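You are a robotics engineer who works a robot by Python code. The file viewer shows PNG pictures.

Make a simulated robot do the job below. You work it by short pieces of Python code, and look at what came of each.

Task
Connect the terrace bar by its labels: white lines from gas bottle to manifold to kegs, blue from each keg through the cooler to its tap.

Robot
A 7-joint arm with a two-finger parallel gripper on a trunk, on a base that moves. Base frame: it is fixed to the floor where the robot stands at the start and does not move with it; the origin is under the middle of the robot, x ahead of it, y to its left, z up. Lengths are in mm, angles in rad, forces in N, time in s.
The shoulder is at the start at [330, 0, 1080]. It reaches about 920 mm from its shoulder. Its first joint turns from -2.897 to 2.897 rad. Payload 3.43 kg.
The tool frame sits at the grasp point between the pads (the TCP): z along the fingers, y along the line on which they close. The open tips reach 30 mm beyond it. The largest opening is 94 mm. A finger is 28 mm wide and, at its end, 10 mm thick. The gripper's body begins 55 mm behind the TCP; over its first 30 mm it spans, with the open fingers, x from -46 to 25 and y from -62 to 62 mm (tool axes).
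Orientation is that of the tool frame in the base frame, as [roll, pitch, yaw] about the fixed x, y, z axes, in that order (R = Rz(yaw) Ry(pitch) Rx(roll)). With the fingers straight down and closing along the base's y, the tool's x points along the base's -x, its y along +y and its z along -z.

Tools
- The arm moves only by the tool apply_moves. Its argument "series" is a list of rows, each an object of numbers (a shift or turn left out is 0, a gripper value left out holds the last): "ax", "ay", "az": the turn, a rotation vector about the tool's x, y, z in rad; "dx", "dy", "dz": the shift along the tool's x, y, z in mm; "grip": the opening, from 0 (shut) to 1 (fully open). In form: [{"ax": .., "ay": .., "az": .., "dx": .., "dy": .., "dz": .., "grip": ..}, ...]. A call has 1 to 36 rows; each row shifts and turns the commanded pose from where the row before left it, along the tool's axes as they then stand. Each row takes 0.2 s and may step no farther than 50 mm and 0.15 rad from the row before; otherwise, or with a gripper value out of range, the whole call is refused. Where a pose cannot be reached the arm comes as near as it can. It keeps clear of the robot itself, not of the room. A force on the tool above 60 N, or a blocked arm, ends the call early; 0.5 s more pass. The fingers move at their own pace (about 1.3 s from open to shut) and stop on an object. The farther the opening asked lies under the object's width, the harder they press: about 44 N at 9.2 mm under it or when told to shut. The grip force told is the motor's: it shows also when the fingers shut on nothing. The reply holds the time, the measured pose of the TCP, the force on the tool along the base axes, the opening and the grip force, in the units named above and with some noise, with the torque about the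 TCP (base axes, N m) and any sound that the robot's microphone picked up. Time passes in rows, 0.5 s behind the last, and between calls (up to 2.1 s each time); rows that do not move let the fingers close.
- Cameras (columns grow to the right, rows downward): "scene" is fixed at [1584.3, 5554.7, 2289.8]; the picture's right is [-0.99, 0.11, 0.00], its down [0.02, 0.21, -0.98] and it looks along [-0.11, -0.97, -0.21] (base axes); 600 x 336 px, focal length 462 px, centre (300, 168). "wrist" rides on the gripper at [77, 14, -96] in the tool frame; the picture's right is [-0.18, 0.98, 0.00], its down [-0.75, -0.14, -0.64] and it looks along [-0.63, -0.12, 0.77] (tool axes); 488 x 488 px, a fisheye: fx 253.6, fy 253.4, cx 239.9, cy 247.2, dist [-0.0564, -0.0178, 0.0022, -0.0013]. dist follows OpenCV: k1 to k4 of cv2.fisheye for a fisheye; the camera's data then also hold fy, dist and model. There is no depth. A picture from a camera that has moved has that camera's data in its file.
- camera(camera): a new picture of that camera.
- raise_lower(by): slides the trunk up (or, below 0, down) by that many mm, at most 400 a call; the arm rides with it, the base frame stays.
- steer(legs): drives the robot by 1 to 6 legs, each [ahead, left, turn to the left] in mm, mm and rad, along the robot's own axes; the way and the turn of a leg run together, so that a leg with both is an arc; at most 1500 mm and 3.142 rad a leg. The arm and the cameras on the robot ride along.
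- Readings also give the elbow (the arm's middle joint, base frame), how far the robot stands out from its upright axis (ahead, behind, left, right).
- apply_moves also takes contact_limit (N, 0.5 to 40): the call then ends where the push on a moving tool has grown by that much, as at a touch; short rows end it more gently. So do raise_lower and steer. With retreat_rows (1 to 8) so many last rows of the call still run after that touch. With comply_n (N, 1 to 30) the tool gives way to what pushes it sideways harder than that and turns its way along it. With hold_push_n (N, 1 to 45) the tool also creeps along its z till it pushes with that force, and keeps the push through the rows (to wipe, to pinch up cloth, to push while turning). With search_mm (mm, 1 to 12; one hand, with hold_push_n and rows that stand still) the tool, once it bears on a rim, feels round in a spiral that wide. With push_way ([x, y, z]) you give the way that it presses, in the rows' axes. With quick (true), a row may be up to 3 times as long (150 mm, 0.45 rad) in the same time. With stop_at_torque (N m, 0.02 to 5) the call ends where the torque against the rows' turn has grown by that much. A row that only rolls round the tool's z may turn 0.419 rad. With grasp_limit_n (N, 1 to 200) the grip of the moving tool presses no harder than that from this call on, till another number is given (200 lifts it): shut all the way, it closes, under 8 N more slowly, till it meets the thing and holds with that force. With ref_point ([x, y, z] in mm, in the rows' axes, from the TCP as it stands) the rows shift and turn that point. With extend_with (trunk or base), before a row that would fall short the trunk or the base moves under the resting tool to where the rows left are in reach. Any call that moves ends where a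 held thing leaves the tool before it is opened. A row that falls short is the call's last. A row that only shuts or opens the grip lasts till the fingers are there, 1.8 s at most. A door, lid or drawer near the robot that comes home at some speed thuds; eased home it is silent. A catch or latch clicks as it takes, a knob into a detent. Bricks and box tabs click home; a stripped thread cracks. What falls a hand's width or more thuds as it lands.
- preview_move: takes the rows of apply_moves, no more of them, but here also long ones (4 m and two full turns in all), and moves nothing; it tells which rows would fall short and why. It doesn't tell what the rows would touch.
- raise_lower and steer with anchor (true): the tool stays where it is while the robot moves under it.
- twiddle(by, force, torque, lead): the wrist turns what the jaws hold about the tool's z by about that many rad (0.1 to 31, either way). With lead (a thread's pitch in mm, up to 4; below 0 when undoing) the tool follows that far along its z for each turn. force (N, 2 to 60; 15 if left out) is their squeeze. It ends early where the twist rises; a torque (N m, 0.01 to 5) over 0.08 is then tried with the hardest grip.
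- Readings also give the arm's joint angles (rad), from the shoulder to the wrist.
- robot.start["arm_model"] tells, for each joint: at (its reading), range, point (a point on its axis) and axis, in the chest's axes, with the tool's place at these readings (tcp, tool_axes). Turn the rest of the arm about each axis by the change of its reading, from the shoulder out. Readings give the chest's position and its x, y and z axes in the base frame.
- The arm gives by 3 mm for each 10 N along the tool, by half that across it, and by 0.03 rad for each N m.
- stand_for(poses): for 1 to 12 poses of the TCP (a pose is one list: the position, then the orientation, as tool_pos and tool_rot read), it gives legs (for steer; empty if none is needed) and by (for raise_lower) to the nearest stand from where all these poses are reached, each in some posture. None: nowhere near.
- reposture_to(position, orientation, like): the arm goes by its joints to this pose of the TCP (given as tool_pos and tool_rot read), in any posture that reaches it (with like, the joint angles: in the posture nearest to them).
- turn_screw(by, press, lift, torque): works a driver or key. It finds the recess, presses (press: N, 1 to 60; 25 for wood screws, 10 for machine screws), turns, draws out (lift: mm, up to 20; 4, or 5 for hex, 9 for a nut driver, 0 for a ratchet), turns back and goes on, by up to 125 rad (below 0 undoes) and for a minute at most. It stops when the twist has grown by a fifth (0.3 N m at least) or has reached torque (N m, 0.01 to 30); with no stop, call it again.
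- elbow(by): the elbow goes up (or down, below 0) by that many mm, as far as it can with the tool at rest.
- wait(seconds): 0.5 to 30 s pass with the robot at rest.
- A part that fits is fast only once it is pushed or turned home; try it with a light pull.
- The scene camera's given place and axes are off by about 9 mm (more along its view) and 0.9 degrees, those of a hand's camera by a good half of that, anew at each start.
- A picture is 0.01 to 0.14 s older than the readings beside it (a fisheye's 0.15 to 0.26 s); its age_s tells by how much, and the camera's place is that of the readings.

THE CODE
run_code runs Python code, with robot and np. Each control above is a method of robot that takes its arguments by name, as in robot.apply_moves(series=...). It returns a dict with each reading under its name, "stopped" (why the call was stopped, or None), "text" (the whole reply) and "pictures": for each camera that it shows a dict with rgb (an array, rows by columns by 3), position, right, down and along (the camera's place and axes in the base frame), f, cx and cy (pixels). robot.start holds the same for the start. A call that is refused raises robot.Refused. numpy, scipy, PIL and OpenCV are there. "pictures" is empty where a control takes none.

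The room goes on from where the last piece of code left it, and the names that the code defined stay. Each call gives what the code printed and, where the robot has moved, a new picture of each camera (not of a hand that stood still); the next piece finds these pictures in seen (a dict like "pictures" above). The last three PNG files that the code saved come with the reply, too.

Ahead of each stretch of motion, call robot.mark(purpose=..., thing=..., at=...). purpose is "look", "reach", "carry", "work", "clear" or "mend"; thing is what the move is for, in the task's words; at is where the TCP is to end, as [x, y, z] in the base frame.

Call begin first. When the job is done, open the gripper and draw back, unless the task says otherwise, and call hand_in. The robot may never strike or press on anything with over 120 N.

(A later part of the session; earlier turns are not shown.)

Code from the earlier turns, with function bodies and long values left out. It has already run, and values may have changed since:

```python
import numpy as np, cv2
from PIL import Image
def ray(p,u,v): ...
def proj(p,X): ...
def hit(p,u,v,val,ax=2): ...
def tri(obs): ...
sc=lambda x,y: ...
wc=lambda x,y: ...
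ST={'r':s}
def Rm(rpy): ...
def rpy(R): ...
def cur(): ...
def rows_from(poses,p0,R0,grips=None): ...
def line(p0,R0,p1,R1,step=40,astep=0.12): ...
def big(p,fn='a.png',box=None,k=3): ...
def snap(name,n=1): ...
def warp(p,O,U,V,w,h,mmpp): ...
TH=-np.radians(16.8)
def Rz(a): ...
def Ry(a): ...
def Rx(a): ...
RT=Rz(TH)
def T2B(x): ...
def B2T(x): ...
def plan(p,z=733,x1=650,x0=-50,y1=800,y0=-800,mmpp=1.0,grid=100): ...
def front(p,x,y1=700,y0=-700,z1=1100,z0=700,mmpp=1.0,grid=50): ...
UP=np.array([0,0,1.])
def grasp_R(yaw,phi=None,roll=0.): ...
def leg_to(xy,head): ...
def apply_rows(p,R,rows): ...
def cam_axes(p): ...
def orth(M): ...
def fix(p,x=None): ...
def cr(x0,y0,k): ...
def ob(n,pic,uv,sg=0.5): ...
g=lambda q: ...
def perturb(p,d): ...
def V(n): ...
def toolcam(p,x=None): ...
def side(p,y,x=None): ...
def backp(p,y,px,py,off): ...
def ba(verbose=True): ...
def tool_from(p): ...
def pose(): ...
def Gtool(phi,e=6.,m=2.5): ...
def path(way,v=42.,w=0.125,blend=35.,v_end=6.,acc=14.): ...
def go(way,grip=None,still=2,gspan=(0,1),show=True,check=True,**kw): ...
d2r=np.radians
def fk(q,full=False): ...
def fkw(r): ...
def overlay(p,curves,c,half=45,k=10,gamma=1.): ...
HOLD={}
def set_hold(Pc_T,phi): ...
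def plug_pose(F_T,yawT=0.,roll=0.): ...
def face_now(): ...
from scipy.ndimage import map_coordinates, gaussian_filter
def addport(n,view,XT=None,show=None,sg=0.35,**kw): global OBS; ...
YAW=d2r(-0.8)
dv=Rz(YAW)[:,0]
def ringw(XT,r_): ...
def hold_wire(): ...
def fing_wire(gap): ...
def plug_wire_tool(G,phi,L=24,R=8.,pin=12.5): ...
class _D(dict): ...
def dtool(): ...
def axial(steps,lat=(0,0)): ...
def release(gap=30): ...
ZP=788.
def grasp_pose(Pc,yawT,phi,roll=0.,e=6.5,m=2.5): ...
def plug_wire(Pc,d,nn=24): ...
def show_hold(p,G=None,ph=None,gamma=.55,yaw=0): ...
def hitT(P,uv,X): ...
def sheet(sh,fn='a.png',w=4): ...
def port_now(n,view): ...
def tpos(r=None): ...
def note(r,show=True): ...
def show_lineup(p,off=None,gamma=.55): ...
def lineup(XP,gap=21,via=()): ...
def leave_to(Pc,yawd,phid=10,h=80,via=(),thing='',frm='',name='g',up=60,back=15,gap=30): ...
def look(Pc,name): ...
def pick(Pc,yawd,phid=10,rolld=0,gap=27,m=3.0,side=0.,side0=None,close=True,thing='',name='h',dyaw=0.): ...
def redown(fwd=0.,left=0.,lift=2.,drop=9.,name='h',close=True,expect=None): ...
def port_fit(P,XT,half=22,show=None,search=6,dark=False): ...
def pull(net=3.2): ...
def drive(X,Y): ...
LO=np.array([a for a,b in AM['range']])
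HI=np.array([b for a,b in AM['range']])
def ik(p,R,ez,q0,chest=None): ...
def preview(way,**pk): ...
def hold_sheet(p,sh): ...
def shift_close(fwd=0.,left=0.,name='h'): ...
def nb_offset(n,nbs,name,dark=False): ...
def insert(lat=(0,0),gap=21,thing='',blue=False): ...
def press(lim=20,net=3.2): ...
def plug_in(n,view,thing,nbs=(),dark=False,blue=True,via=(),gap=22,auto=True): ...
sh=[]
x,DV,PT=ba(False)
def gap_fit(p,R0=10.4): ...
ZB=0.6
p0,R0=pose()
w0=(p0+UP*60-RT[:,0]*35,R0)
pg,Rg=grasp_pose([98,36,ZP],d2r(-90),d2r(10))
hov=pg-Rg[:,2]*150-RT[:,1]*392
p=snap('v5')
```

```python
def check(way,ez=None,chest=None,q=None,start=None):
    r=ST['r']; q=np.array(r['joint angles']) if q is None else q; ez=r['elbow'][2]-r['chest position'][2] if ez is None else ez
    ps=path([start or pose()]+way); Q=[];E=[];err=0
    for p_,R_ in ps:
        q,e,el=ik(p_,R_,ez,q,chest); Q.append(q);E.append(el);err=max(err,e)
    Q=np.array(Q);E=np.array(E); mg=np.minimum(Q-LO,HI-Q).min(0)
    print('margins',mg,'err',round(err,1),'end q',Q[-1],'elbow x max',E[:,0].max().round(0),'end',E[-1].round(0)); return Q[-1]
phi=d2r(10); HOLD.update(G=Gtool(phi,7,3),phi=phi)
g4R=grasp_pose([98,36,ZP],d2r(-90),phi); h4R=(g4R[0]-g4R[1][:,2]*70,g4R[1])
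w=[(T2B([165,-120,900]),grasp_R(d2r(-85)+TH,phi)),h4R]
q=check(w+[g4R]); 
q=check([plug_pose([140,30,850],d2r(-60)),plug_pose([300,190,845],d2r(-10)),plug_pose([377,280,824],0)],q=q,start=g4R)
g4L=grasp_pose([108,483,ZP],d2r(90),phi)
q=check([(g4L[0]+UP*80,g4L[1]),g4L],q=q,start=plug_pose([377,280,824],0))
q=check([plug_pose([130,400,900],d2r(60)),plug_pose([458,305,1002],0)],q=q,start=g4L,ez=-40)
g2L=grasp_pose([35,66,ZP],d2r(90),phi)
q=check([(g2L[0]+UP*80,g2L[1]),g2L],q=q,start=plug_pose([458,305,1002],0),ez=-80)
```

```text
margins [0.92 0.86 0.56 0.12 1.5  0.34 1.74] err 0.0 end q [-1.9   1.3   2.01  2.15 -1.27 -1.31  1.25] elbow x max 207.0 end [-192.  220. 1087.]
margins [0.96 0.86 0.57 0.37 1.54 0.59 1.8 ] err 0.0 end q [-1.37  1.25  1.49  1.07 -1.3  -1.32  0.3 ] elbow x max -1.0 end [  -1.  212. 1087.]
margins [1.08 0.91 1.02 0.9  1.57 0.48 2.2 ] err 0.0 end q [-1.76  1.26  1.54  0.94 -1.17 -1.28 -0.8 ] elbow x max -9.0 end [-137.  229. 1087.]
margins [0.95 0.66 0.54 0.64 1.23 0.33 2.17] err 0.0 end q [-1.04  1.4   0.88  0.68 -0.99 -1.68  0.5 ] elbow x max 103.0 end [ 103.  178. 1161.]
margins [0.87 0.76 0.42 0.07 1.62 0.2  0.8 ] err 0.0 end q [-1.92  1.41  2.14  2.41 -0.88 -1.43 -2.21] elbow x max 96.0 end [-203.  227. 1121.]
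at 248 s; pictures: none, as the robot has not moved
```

```python
r=robot.camera(camera='scene')
from PIL import Image
Image.fromarray(r['pictures']['scene']['rgb']).resize((1800,1008),Image.LANCZOS).save('a.png')
print(HOLD, PT, ZB)
```

```text
{'G': array([-16.39,   0.  ,  28.07]), 'phi': np.float64(0.17453292519943295), 'port_tool': array([-34.29,  -0.  ,  44.29]), 'a': array([1154.57, -218.62,  854.6 ]), 'XP': array([373.87, -96.15, 828.66]), 'light': True} {'bottle': array([1370.95,   65.88, 1004.29]), 'cbCID': array([1044.7 , -702.5 ,  829.44]), 'cbLAG': array([1067.37, -631.11,  829.46]), 'cbSTO': array([1090.15, -559.42,  829.28]), 'cidGAS': array([1239.85, -347.07, 1003.23]), 'corL': array([932.86, 286.41, 781.02]), 'ctLAG': array([1087.15, -568.81,  919.89]), 'ctSTO': array([1109.2 , -497.41,  919.78]), 'foot1': array([969.09, 234.28,  -0.  ]), 'foot2': array([985.52, 319.79,   0.74]), 'grn': array([1075.48, -856.45, 1223.3 ]), 'lagGAS': array([1332.84,  -51.99, 1002.71]), 'lagOUT': array([1316.98, -103.19, 1002.6 ]), 'mCID': array([1167.02, -310.35,  825.27]), 'mGAS': array([1270.28,   18.11,  825.1 ]), 'mLAG': array([1236.5 ,  -92.03,  824.72]), 'mSTO': array([1201.69, -201.14,  825.03]), 'p10L': array([1150.49, -223.67,  789.51]), 'p1L': array([880.31,   4.98, 789.49]), 'p3L': array([ 870.54, -182.95,  789.42]), 'p4L': array([1002.38,   68.73,  789.33]), 'p4R': array([ 865.79, -353.5 ,  789.45]), 'p5L': array([1055.04,   78.84,  789.45]), 'p5R': array([ 825.8 , -546.01,  789.83]), 'p6L': array([1026.21, -101.26,  789.43]), 'p6R': array([ 818.56, -733.93,  789.39]), 'p7L': array([1144.88,  111.55,  789.11]), 'p7R': array([ 945.15, -522.97,  789.34]), 'p8R': array([ 890.16, -847.74,  789.42]), 'p9L': array([1127.84, -151.5 ,  789.34]), 'p9R': array([ 949.28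, -792.53,  789.36]), 'stoGAS': array([1286.62, -200.06, 1002.6 ]), 'stoOUT': array([1270.16, -250.55, 1002.89]), 'tCID': array([1003.31, -835.68,  829.13]), 'tLAG': array([ 955.49, -988.34,  828.98]), 'tSTO': array([ 978.95, -912.29,  829.39]), 'yel': array([ 1030.31, -1008.75,  1223.21])} 0.6
at 248 s; pictures: a.png
```

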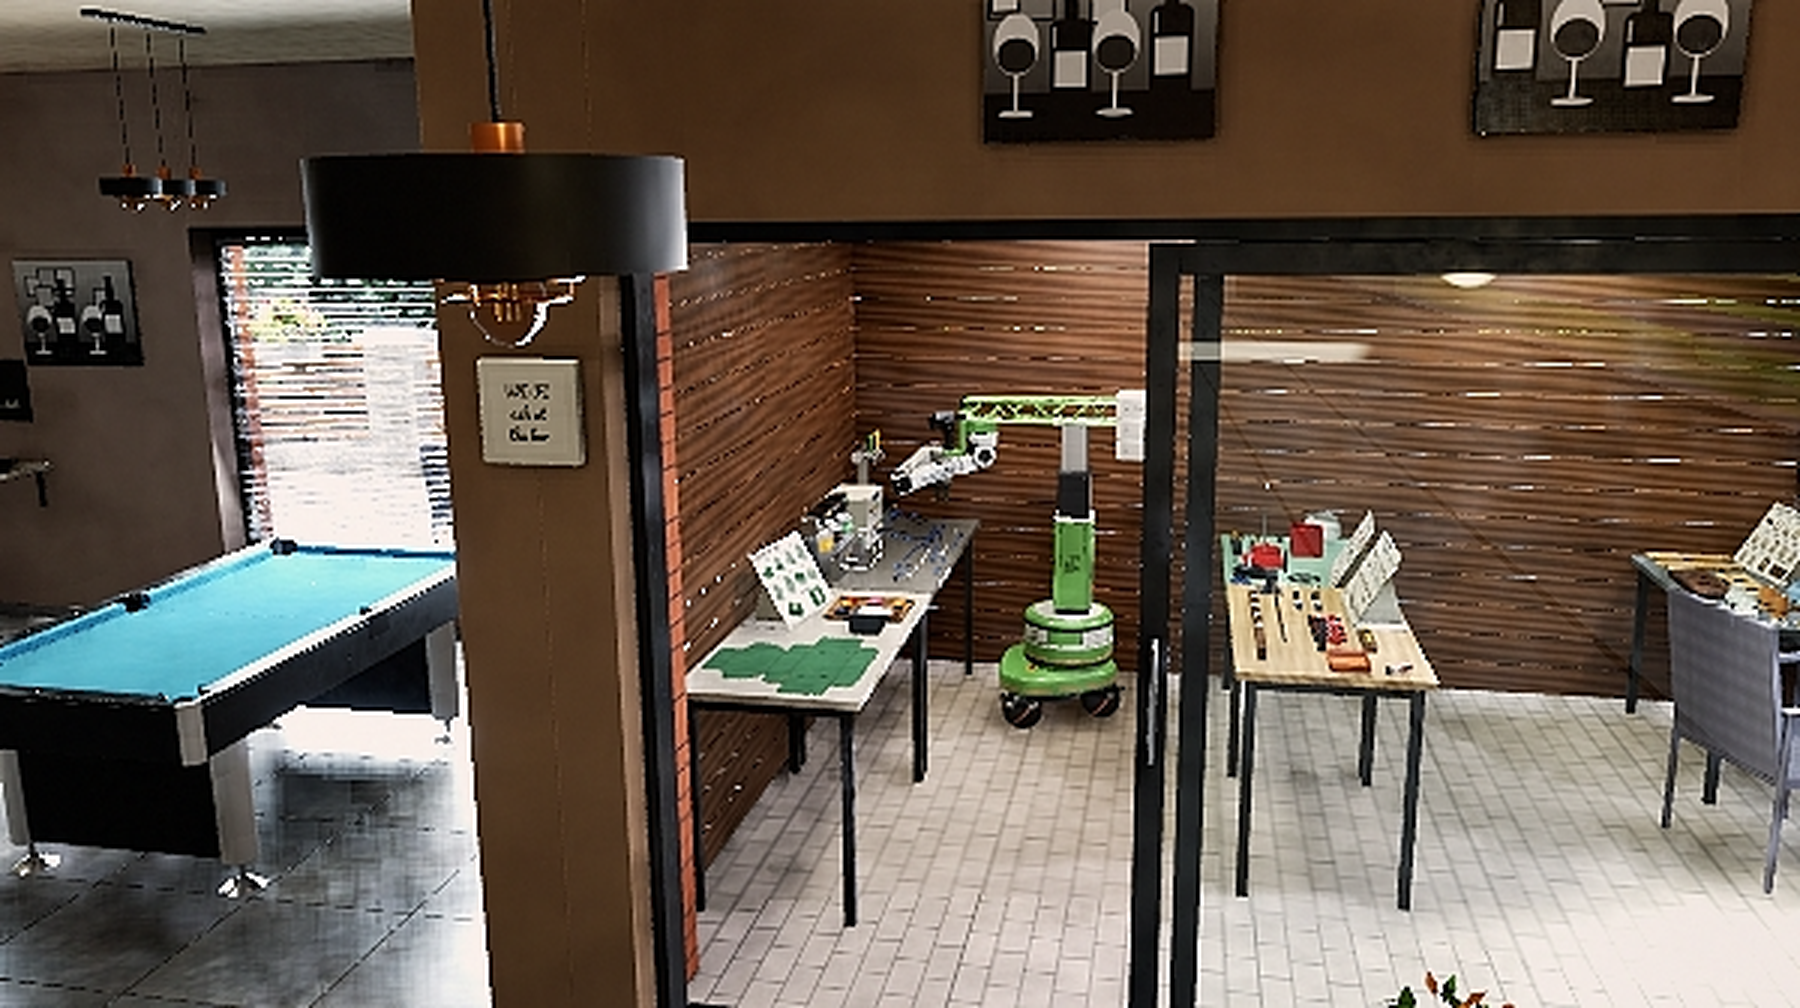

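```python
Pc=np.array([98,36,ZP]); pg,Rg=grasp_pose(Pc,d2r(-90),d2r(10))
via=(T2B([165,-120,900]),grasp_R(d2r(-85)+TH,d2r(10)))
way=[via,(pg-Rg[:,2]*80,Rg)]
check(way)
robot.mark(purpose='reach',thing='white line (stout gas), right plug',at=list(pg))
r=go(way,still=4,blend=40)
look(Pc,'g4R')
```

```text
margins [0.9  0.88 0.78 0.12 1.47 0.34 1.72] err 0.0 end q [-1.96  1.28  1.77  2.22 -1.39 -1.55  1.28] elbow x max 208.0 end [-209.  216. 1087.]
t 251.0 rows 17 T [ 98.82  57.44 892.89] err [ 0.82 -0.97  0.8 ] [-1. -2.  1.] F [ 0.18 -0.26  0.4 ] gap 29.8 stop None q [-1.901, 1.471, 1.873, 2.225, -1.471, -1.333, 1.236] elbow [-195.  235. 1150.]
at 251 s; pictures: scene, wrist, a.png, b.png
```

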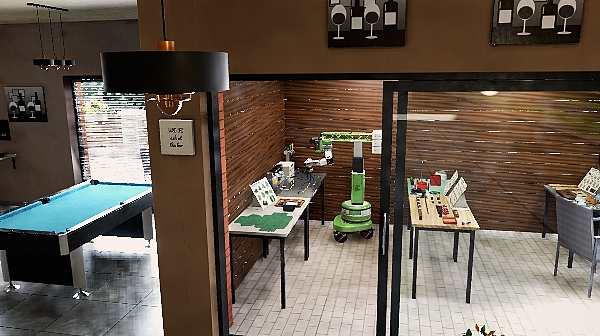

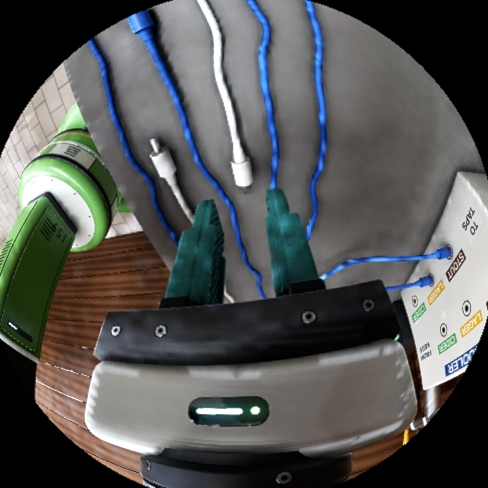

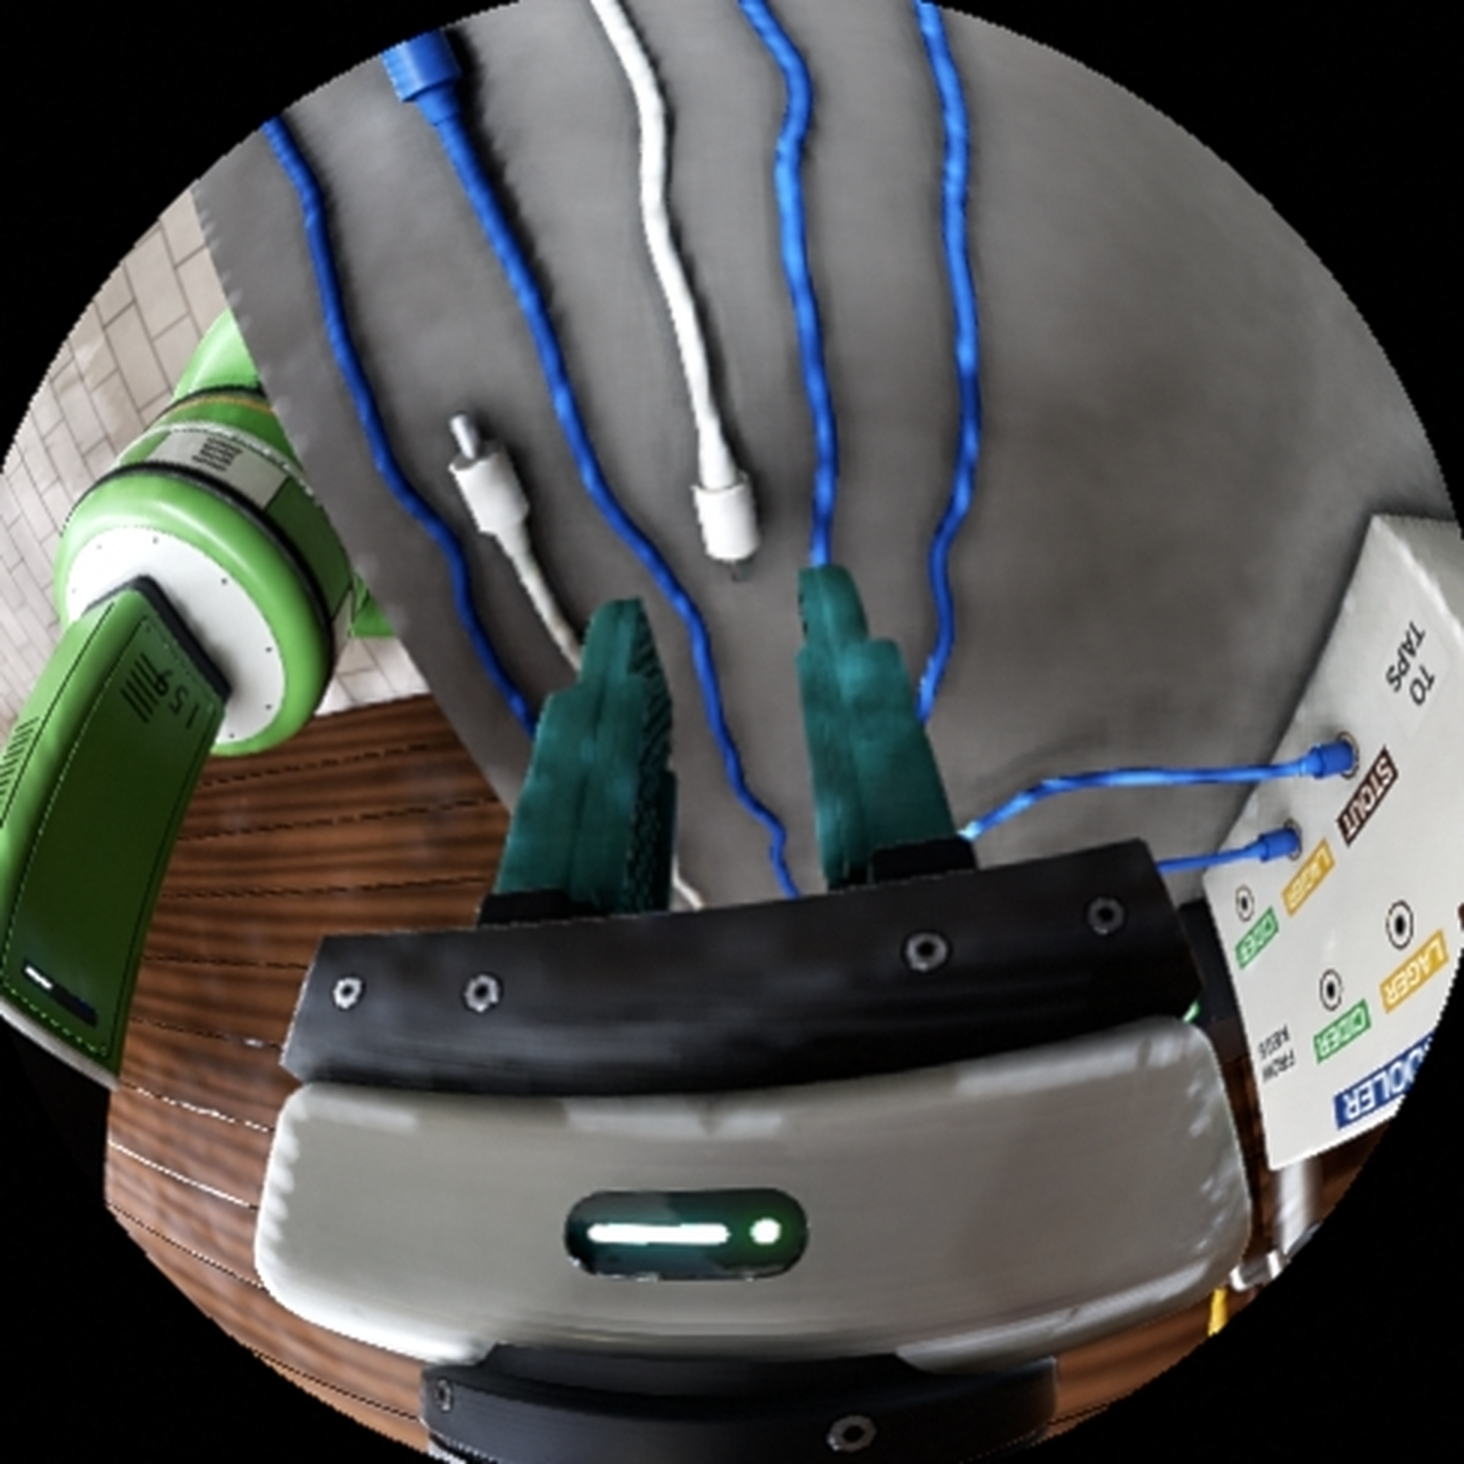

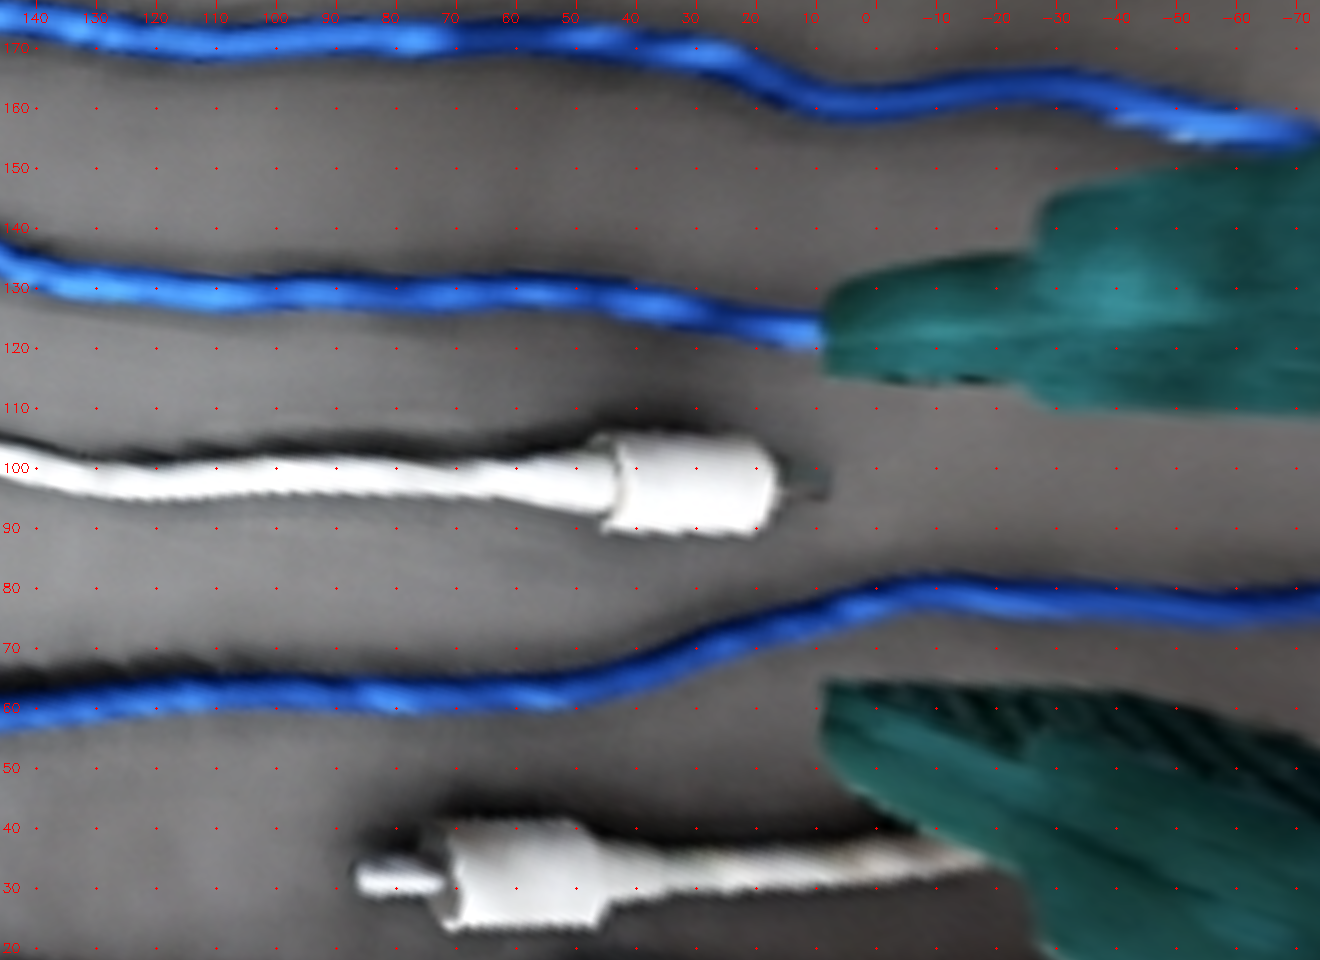

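```python
pick([97.4,33.0],-90,phid=10,gap=26,m=4.5,side=0.5,thing='white line (stout gas), right plug',name='h4R')
```

```text
>> ['stopped in row 14']
touch True off plan [-0.81  0.57 -0.67] F [-0.16 -0.15  1.8 ]
t 257.1 T [ 97.83  45.83 812.1 ] F [-0.06  0.19  1.1 ] gap 14.4 44.4 []
at 257 s; pictures: scene, wrist, a.png
```

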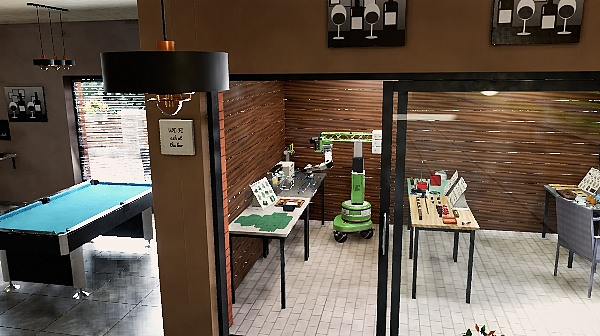

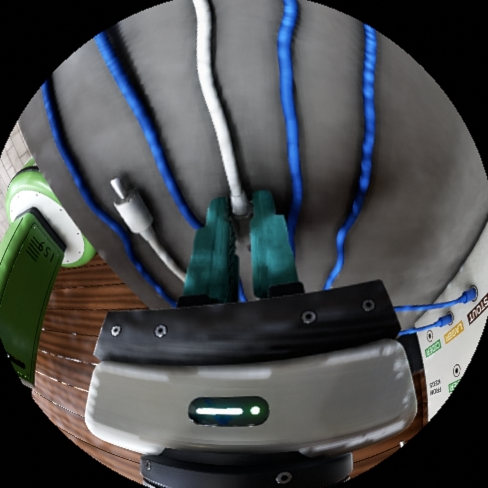

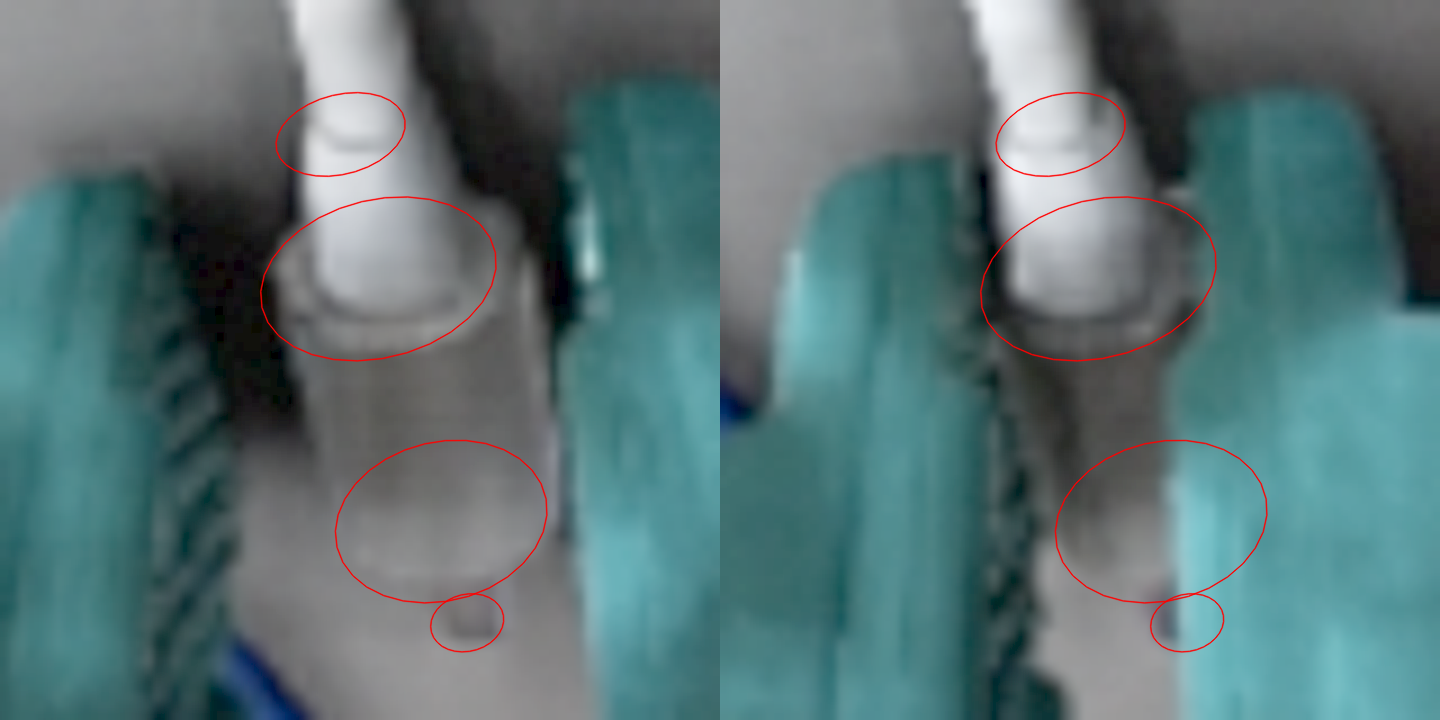

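```python
HOLD.update(G=Gtool(d2r(10),7,3.2),phi=d2r(10),light=True); ZB=1.5
XP=B2T(PT['mSTO']); p0,R0=pose()
w1=(p0+UP*45+RT[:,1]*10,R0)
w2=plug_pose([230,170,850],d2r(-35))
w3=plug_pose(XP-dv*30+np.array([0,-50,4]),YAW)
check([w1,w2,w3])
robot.mark(purpose='carry',thing='white line to manifold STOUT',at=list(plug_pose(XP,YAW)[0]))
r=go([w1,w2,w3],still=4,blend=35)
p=snap('c_mSTO'); sh=[]; addport('mSTO','c_mSTO',show=sh); addport('mCID','c_mSTO',show=sh); hold_sheet(p,sh); big(p,'b.png')
print(B2T(PT['mSTO']),B2T(PT['mCID']))
```

```text
margins [0.94 0.82 0.58 0.39 1.46 0.62 1.76] err 0.0 end q [-1.47  1.31  1.63  1.35 -1.35 -1.28  0.11] elbow x max -37.0 end [ -37.  228. 1100.]
t 261.2 rows 20 T [326.66 228.84 853.37] err [ 0.94 -1.62 -0.46] [ 1. -2. -6.] F [ 0.31  0.72 -0.7 ] gap 14.4 stop None q [-1.47, 1.33, 1.665, 1.353, -1.37, -1.255, 0.11] elbow [ -37.  230. 1108.]
mSTO c_mSTO [376.92 279.65 825.32] r 10.4 score 0.952
mCID c_mSTO [375.3  164.93 825.49] r 10.15 score 0.796
[376.92 279.74 825.03] [375.3  165.18 825.27]
at 261 s; pictures: scene, wrist, a.png, b.png
```

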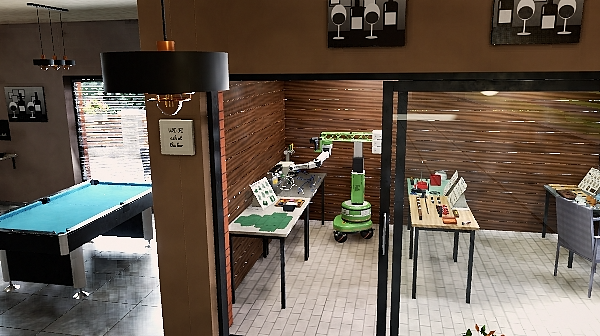

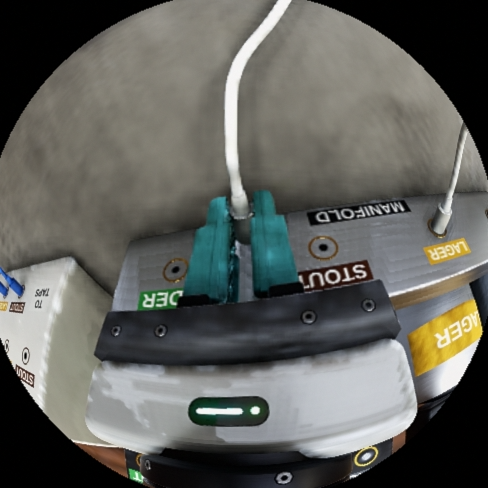

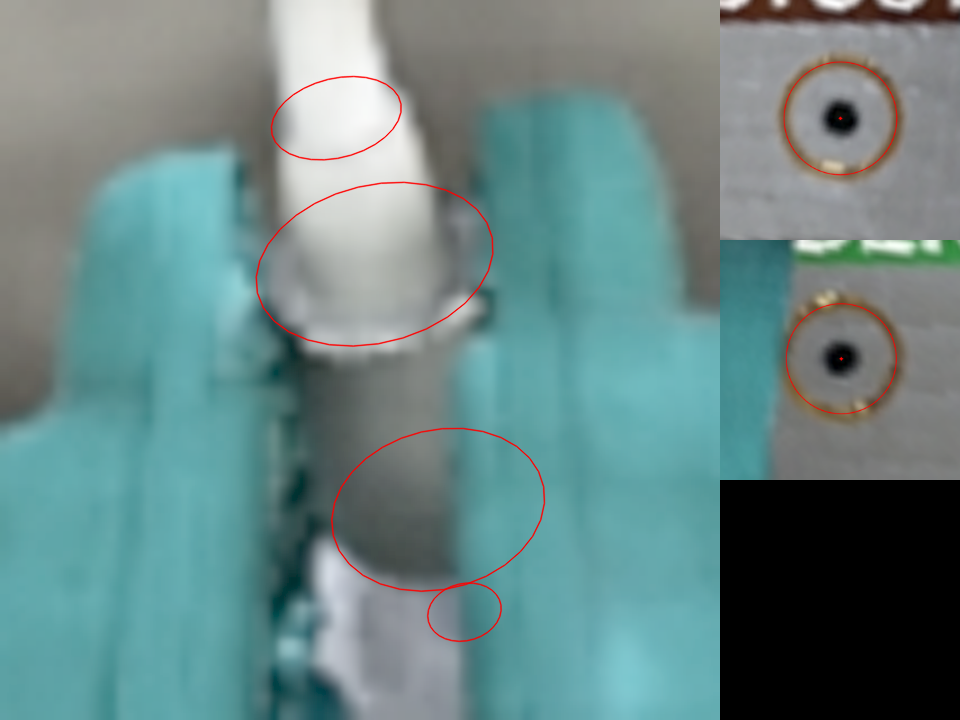

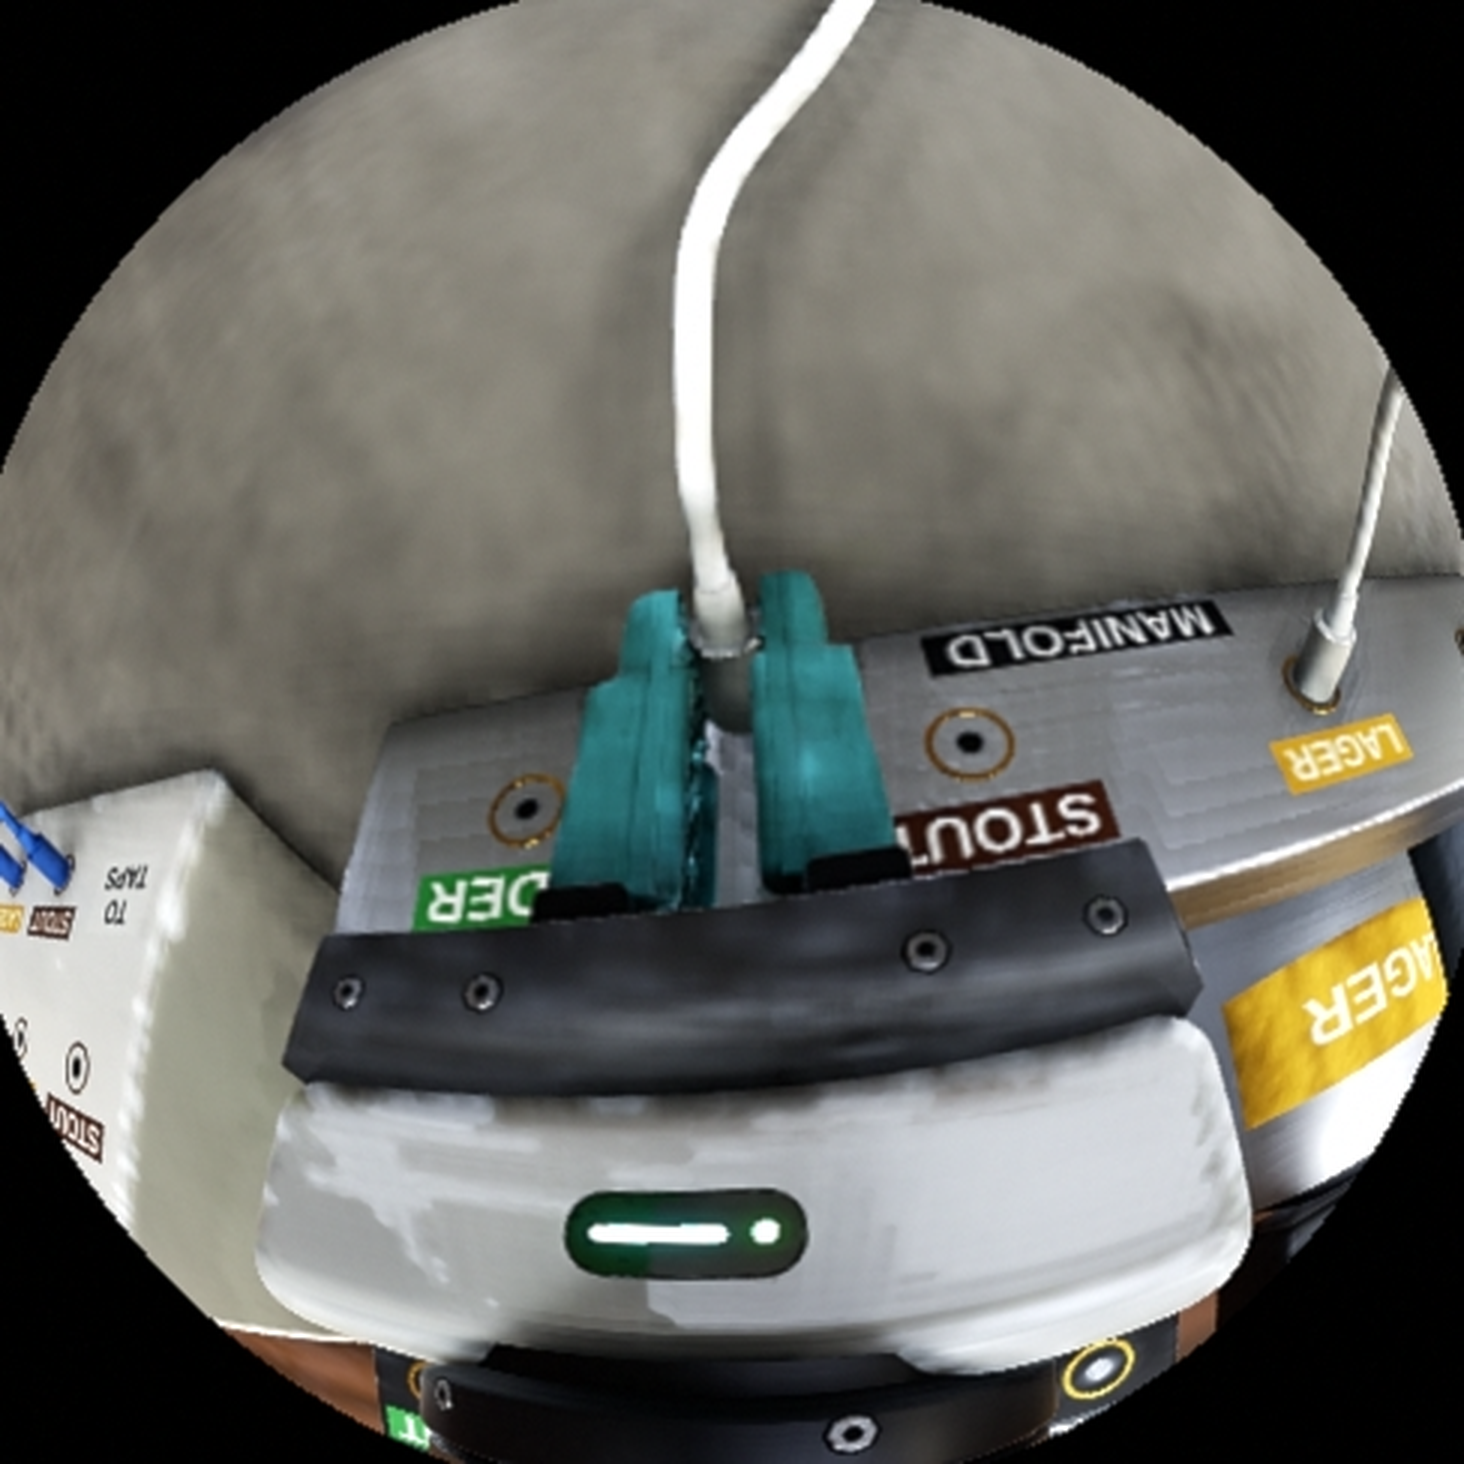

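```python
x,DV,PT=ba(False)
plug_in('mSTO','c_mSTO','white line into manifold STOUT',nbs=['mCID'],dark=False,blue=False)
```

```text
cost 75.8 x [-0.0101, -0.0094, 0.0067, -0.3873, -1.4095, -6.6255] zp [789.44  13.5   29.08] fing [ 1.2  0.5  0.5 -1.   0.8 -0.5  1.2  0.3 -1.5  0.7 -1.6 -1. ]
[376.83 279.62 825.37]
t 262.9 rows 8 T [334.04 281.93 852.49] err [0.42 1.71 0.82] [-0. -1.  2.] F [-0.32  0.01 -1.1 ] gap 14.4 stop None q [-1.436, 1.337, 1.641, 1.155, -1.429, -1.246, 0.276] elbow [ -26.  228. 1109.]
offset left,up [-1.5  -1.75]
mCID i_mSTO [375.27 166.28 825.08] r 10.3 score 0.698
by neighbours: left -0.55 up -1.36 farther -0.36
use [-1.03 -1.56]
t 264.7 T [347.26 279.08 849.1 ] F [-3.67 -1.   -3.8 ] gap 14.4 43.9 []
advance 13.7
t 267.3 T [356.48 279.67 849.5 ] F [-3.19  0.19 -2.3 ] gap 14.4 43.9 ['heard: snap', 'stopped in row 11']
advance [22.9 -1.  -2.3]
t 269.0 T [356.07 279.65 849.  ] F [-0.33 -0.62 -2.5 ] gap 14.4 44.2 ['stopped in row 6:']
pull 6.4 moved -0.4
OK
at 269 s; pictures: scene, wrist, a.png, b.png
```

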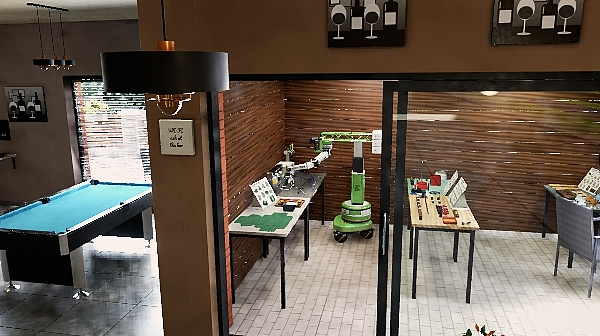

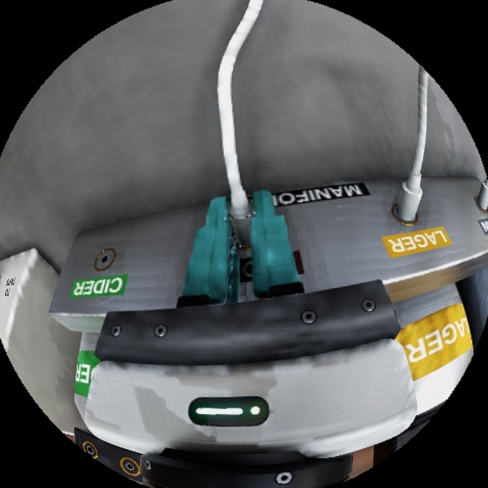

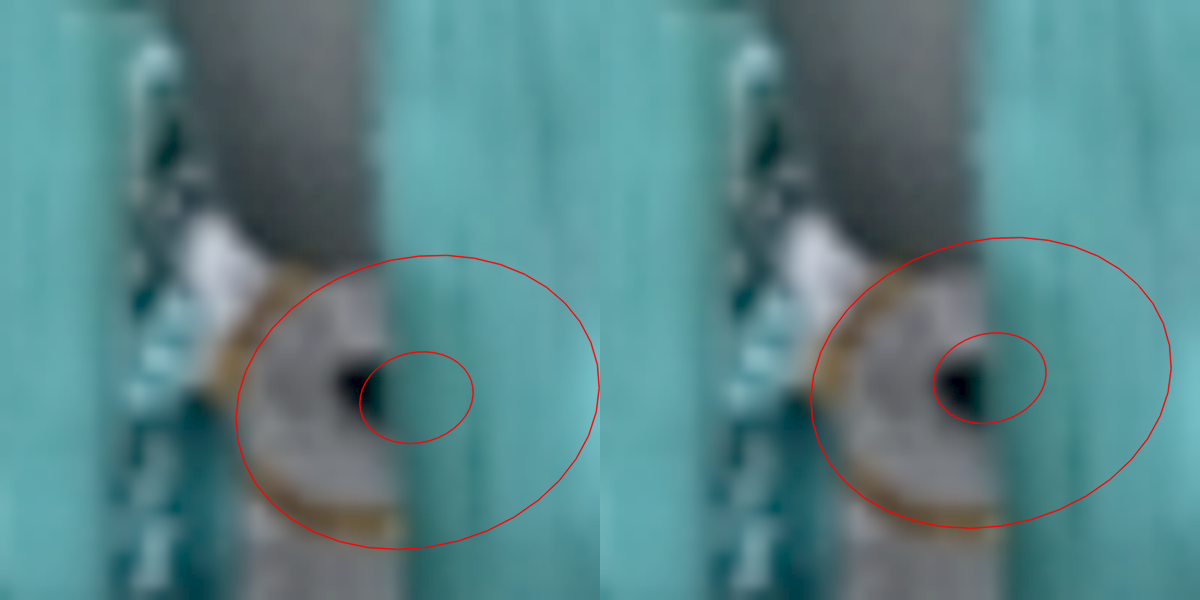

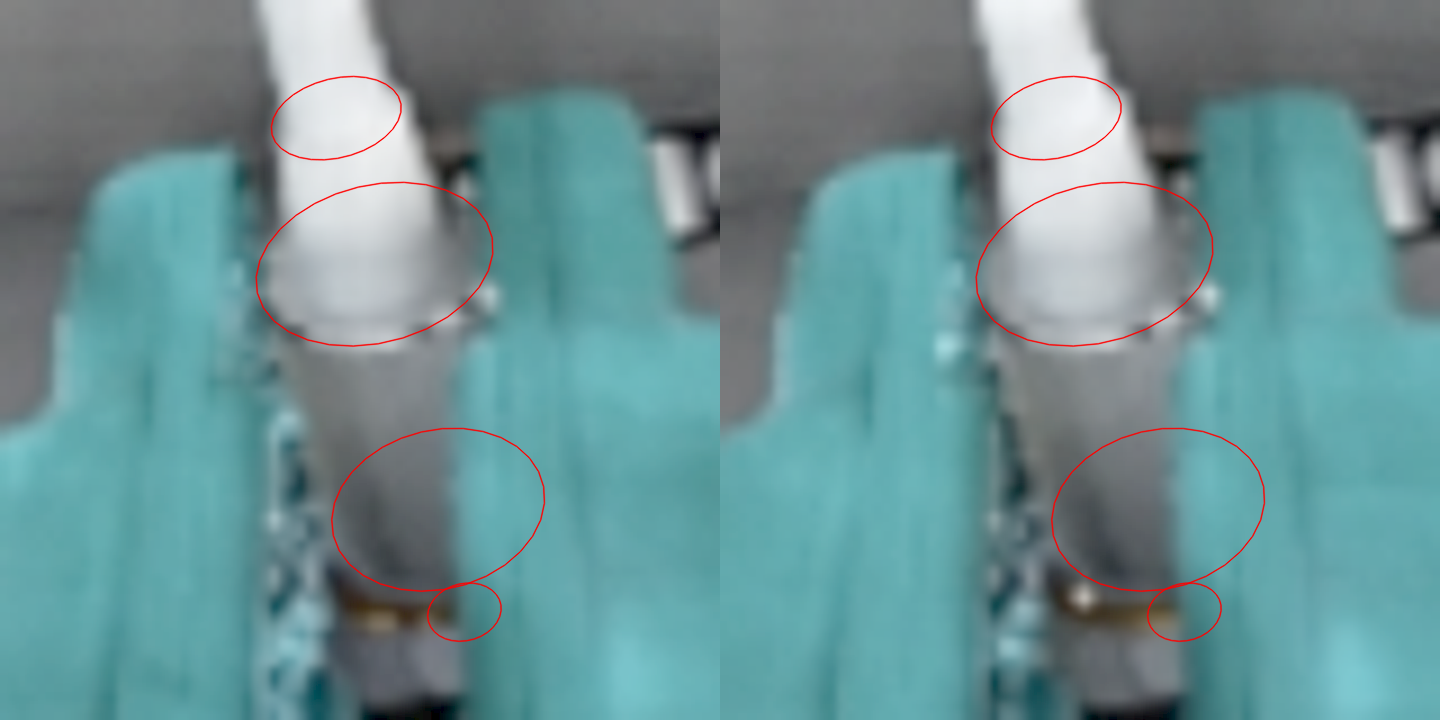

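```python
Pc=[108,483]
via=[(T2B([190,285,905]),grasp_R(d2r(25)+TH,d2r(10))),(T2B([110,350,900]),grasp_R(d2r(65)+TH,d2r(10)))]
pg,Rg=grasp_pose([Pc[0],Pc[1],ZP],d2r(90),d2r(10)); p0,R0=pose()
q=check([(p0+UP*50-RT[:,0]*20,R0)]+via+[(pg-Rg[:,2]*80,Rg)])
leave_to(Pc,90,via=via,thing='white line (stout gas), free plug',frm='white line in manifold STOUT',name='g4L',up=50,back=20)
```

```text
margins [0.89 0.85 1.01 0.92 1.48 0.52 2.14] err 0.0 end q [-1.82  1.3   1.41  1.13 -1.13 -1.48 -0.87] elbow x max -7.0 end [-160.  232. 1105.]
t 274.0 rows 21 T [106.69 462.13 891.52] err [-1.31  1.53 -0.57] [-1. -1. -5.] F [ 0.09 -0.29  1.1 ] gap 30.2 stop None q [-1.82, 1.393, 1.567, 1.121, -1.272, -1.386, -0.894] elbow [-162.  238. 1132.]
at 274 s; pictures: scene, wrist, a.png, b.png
```

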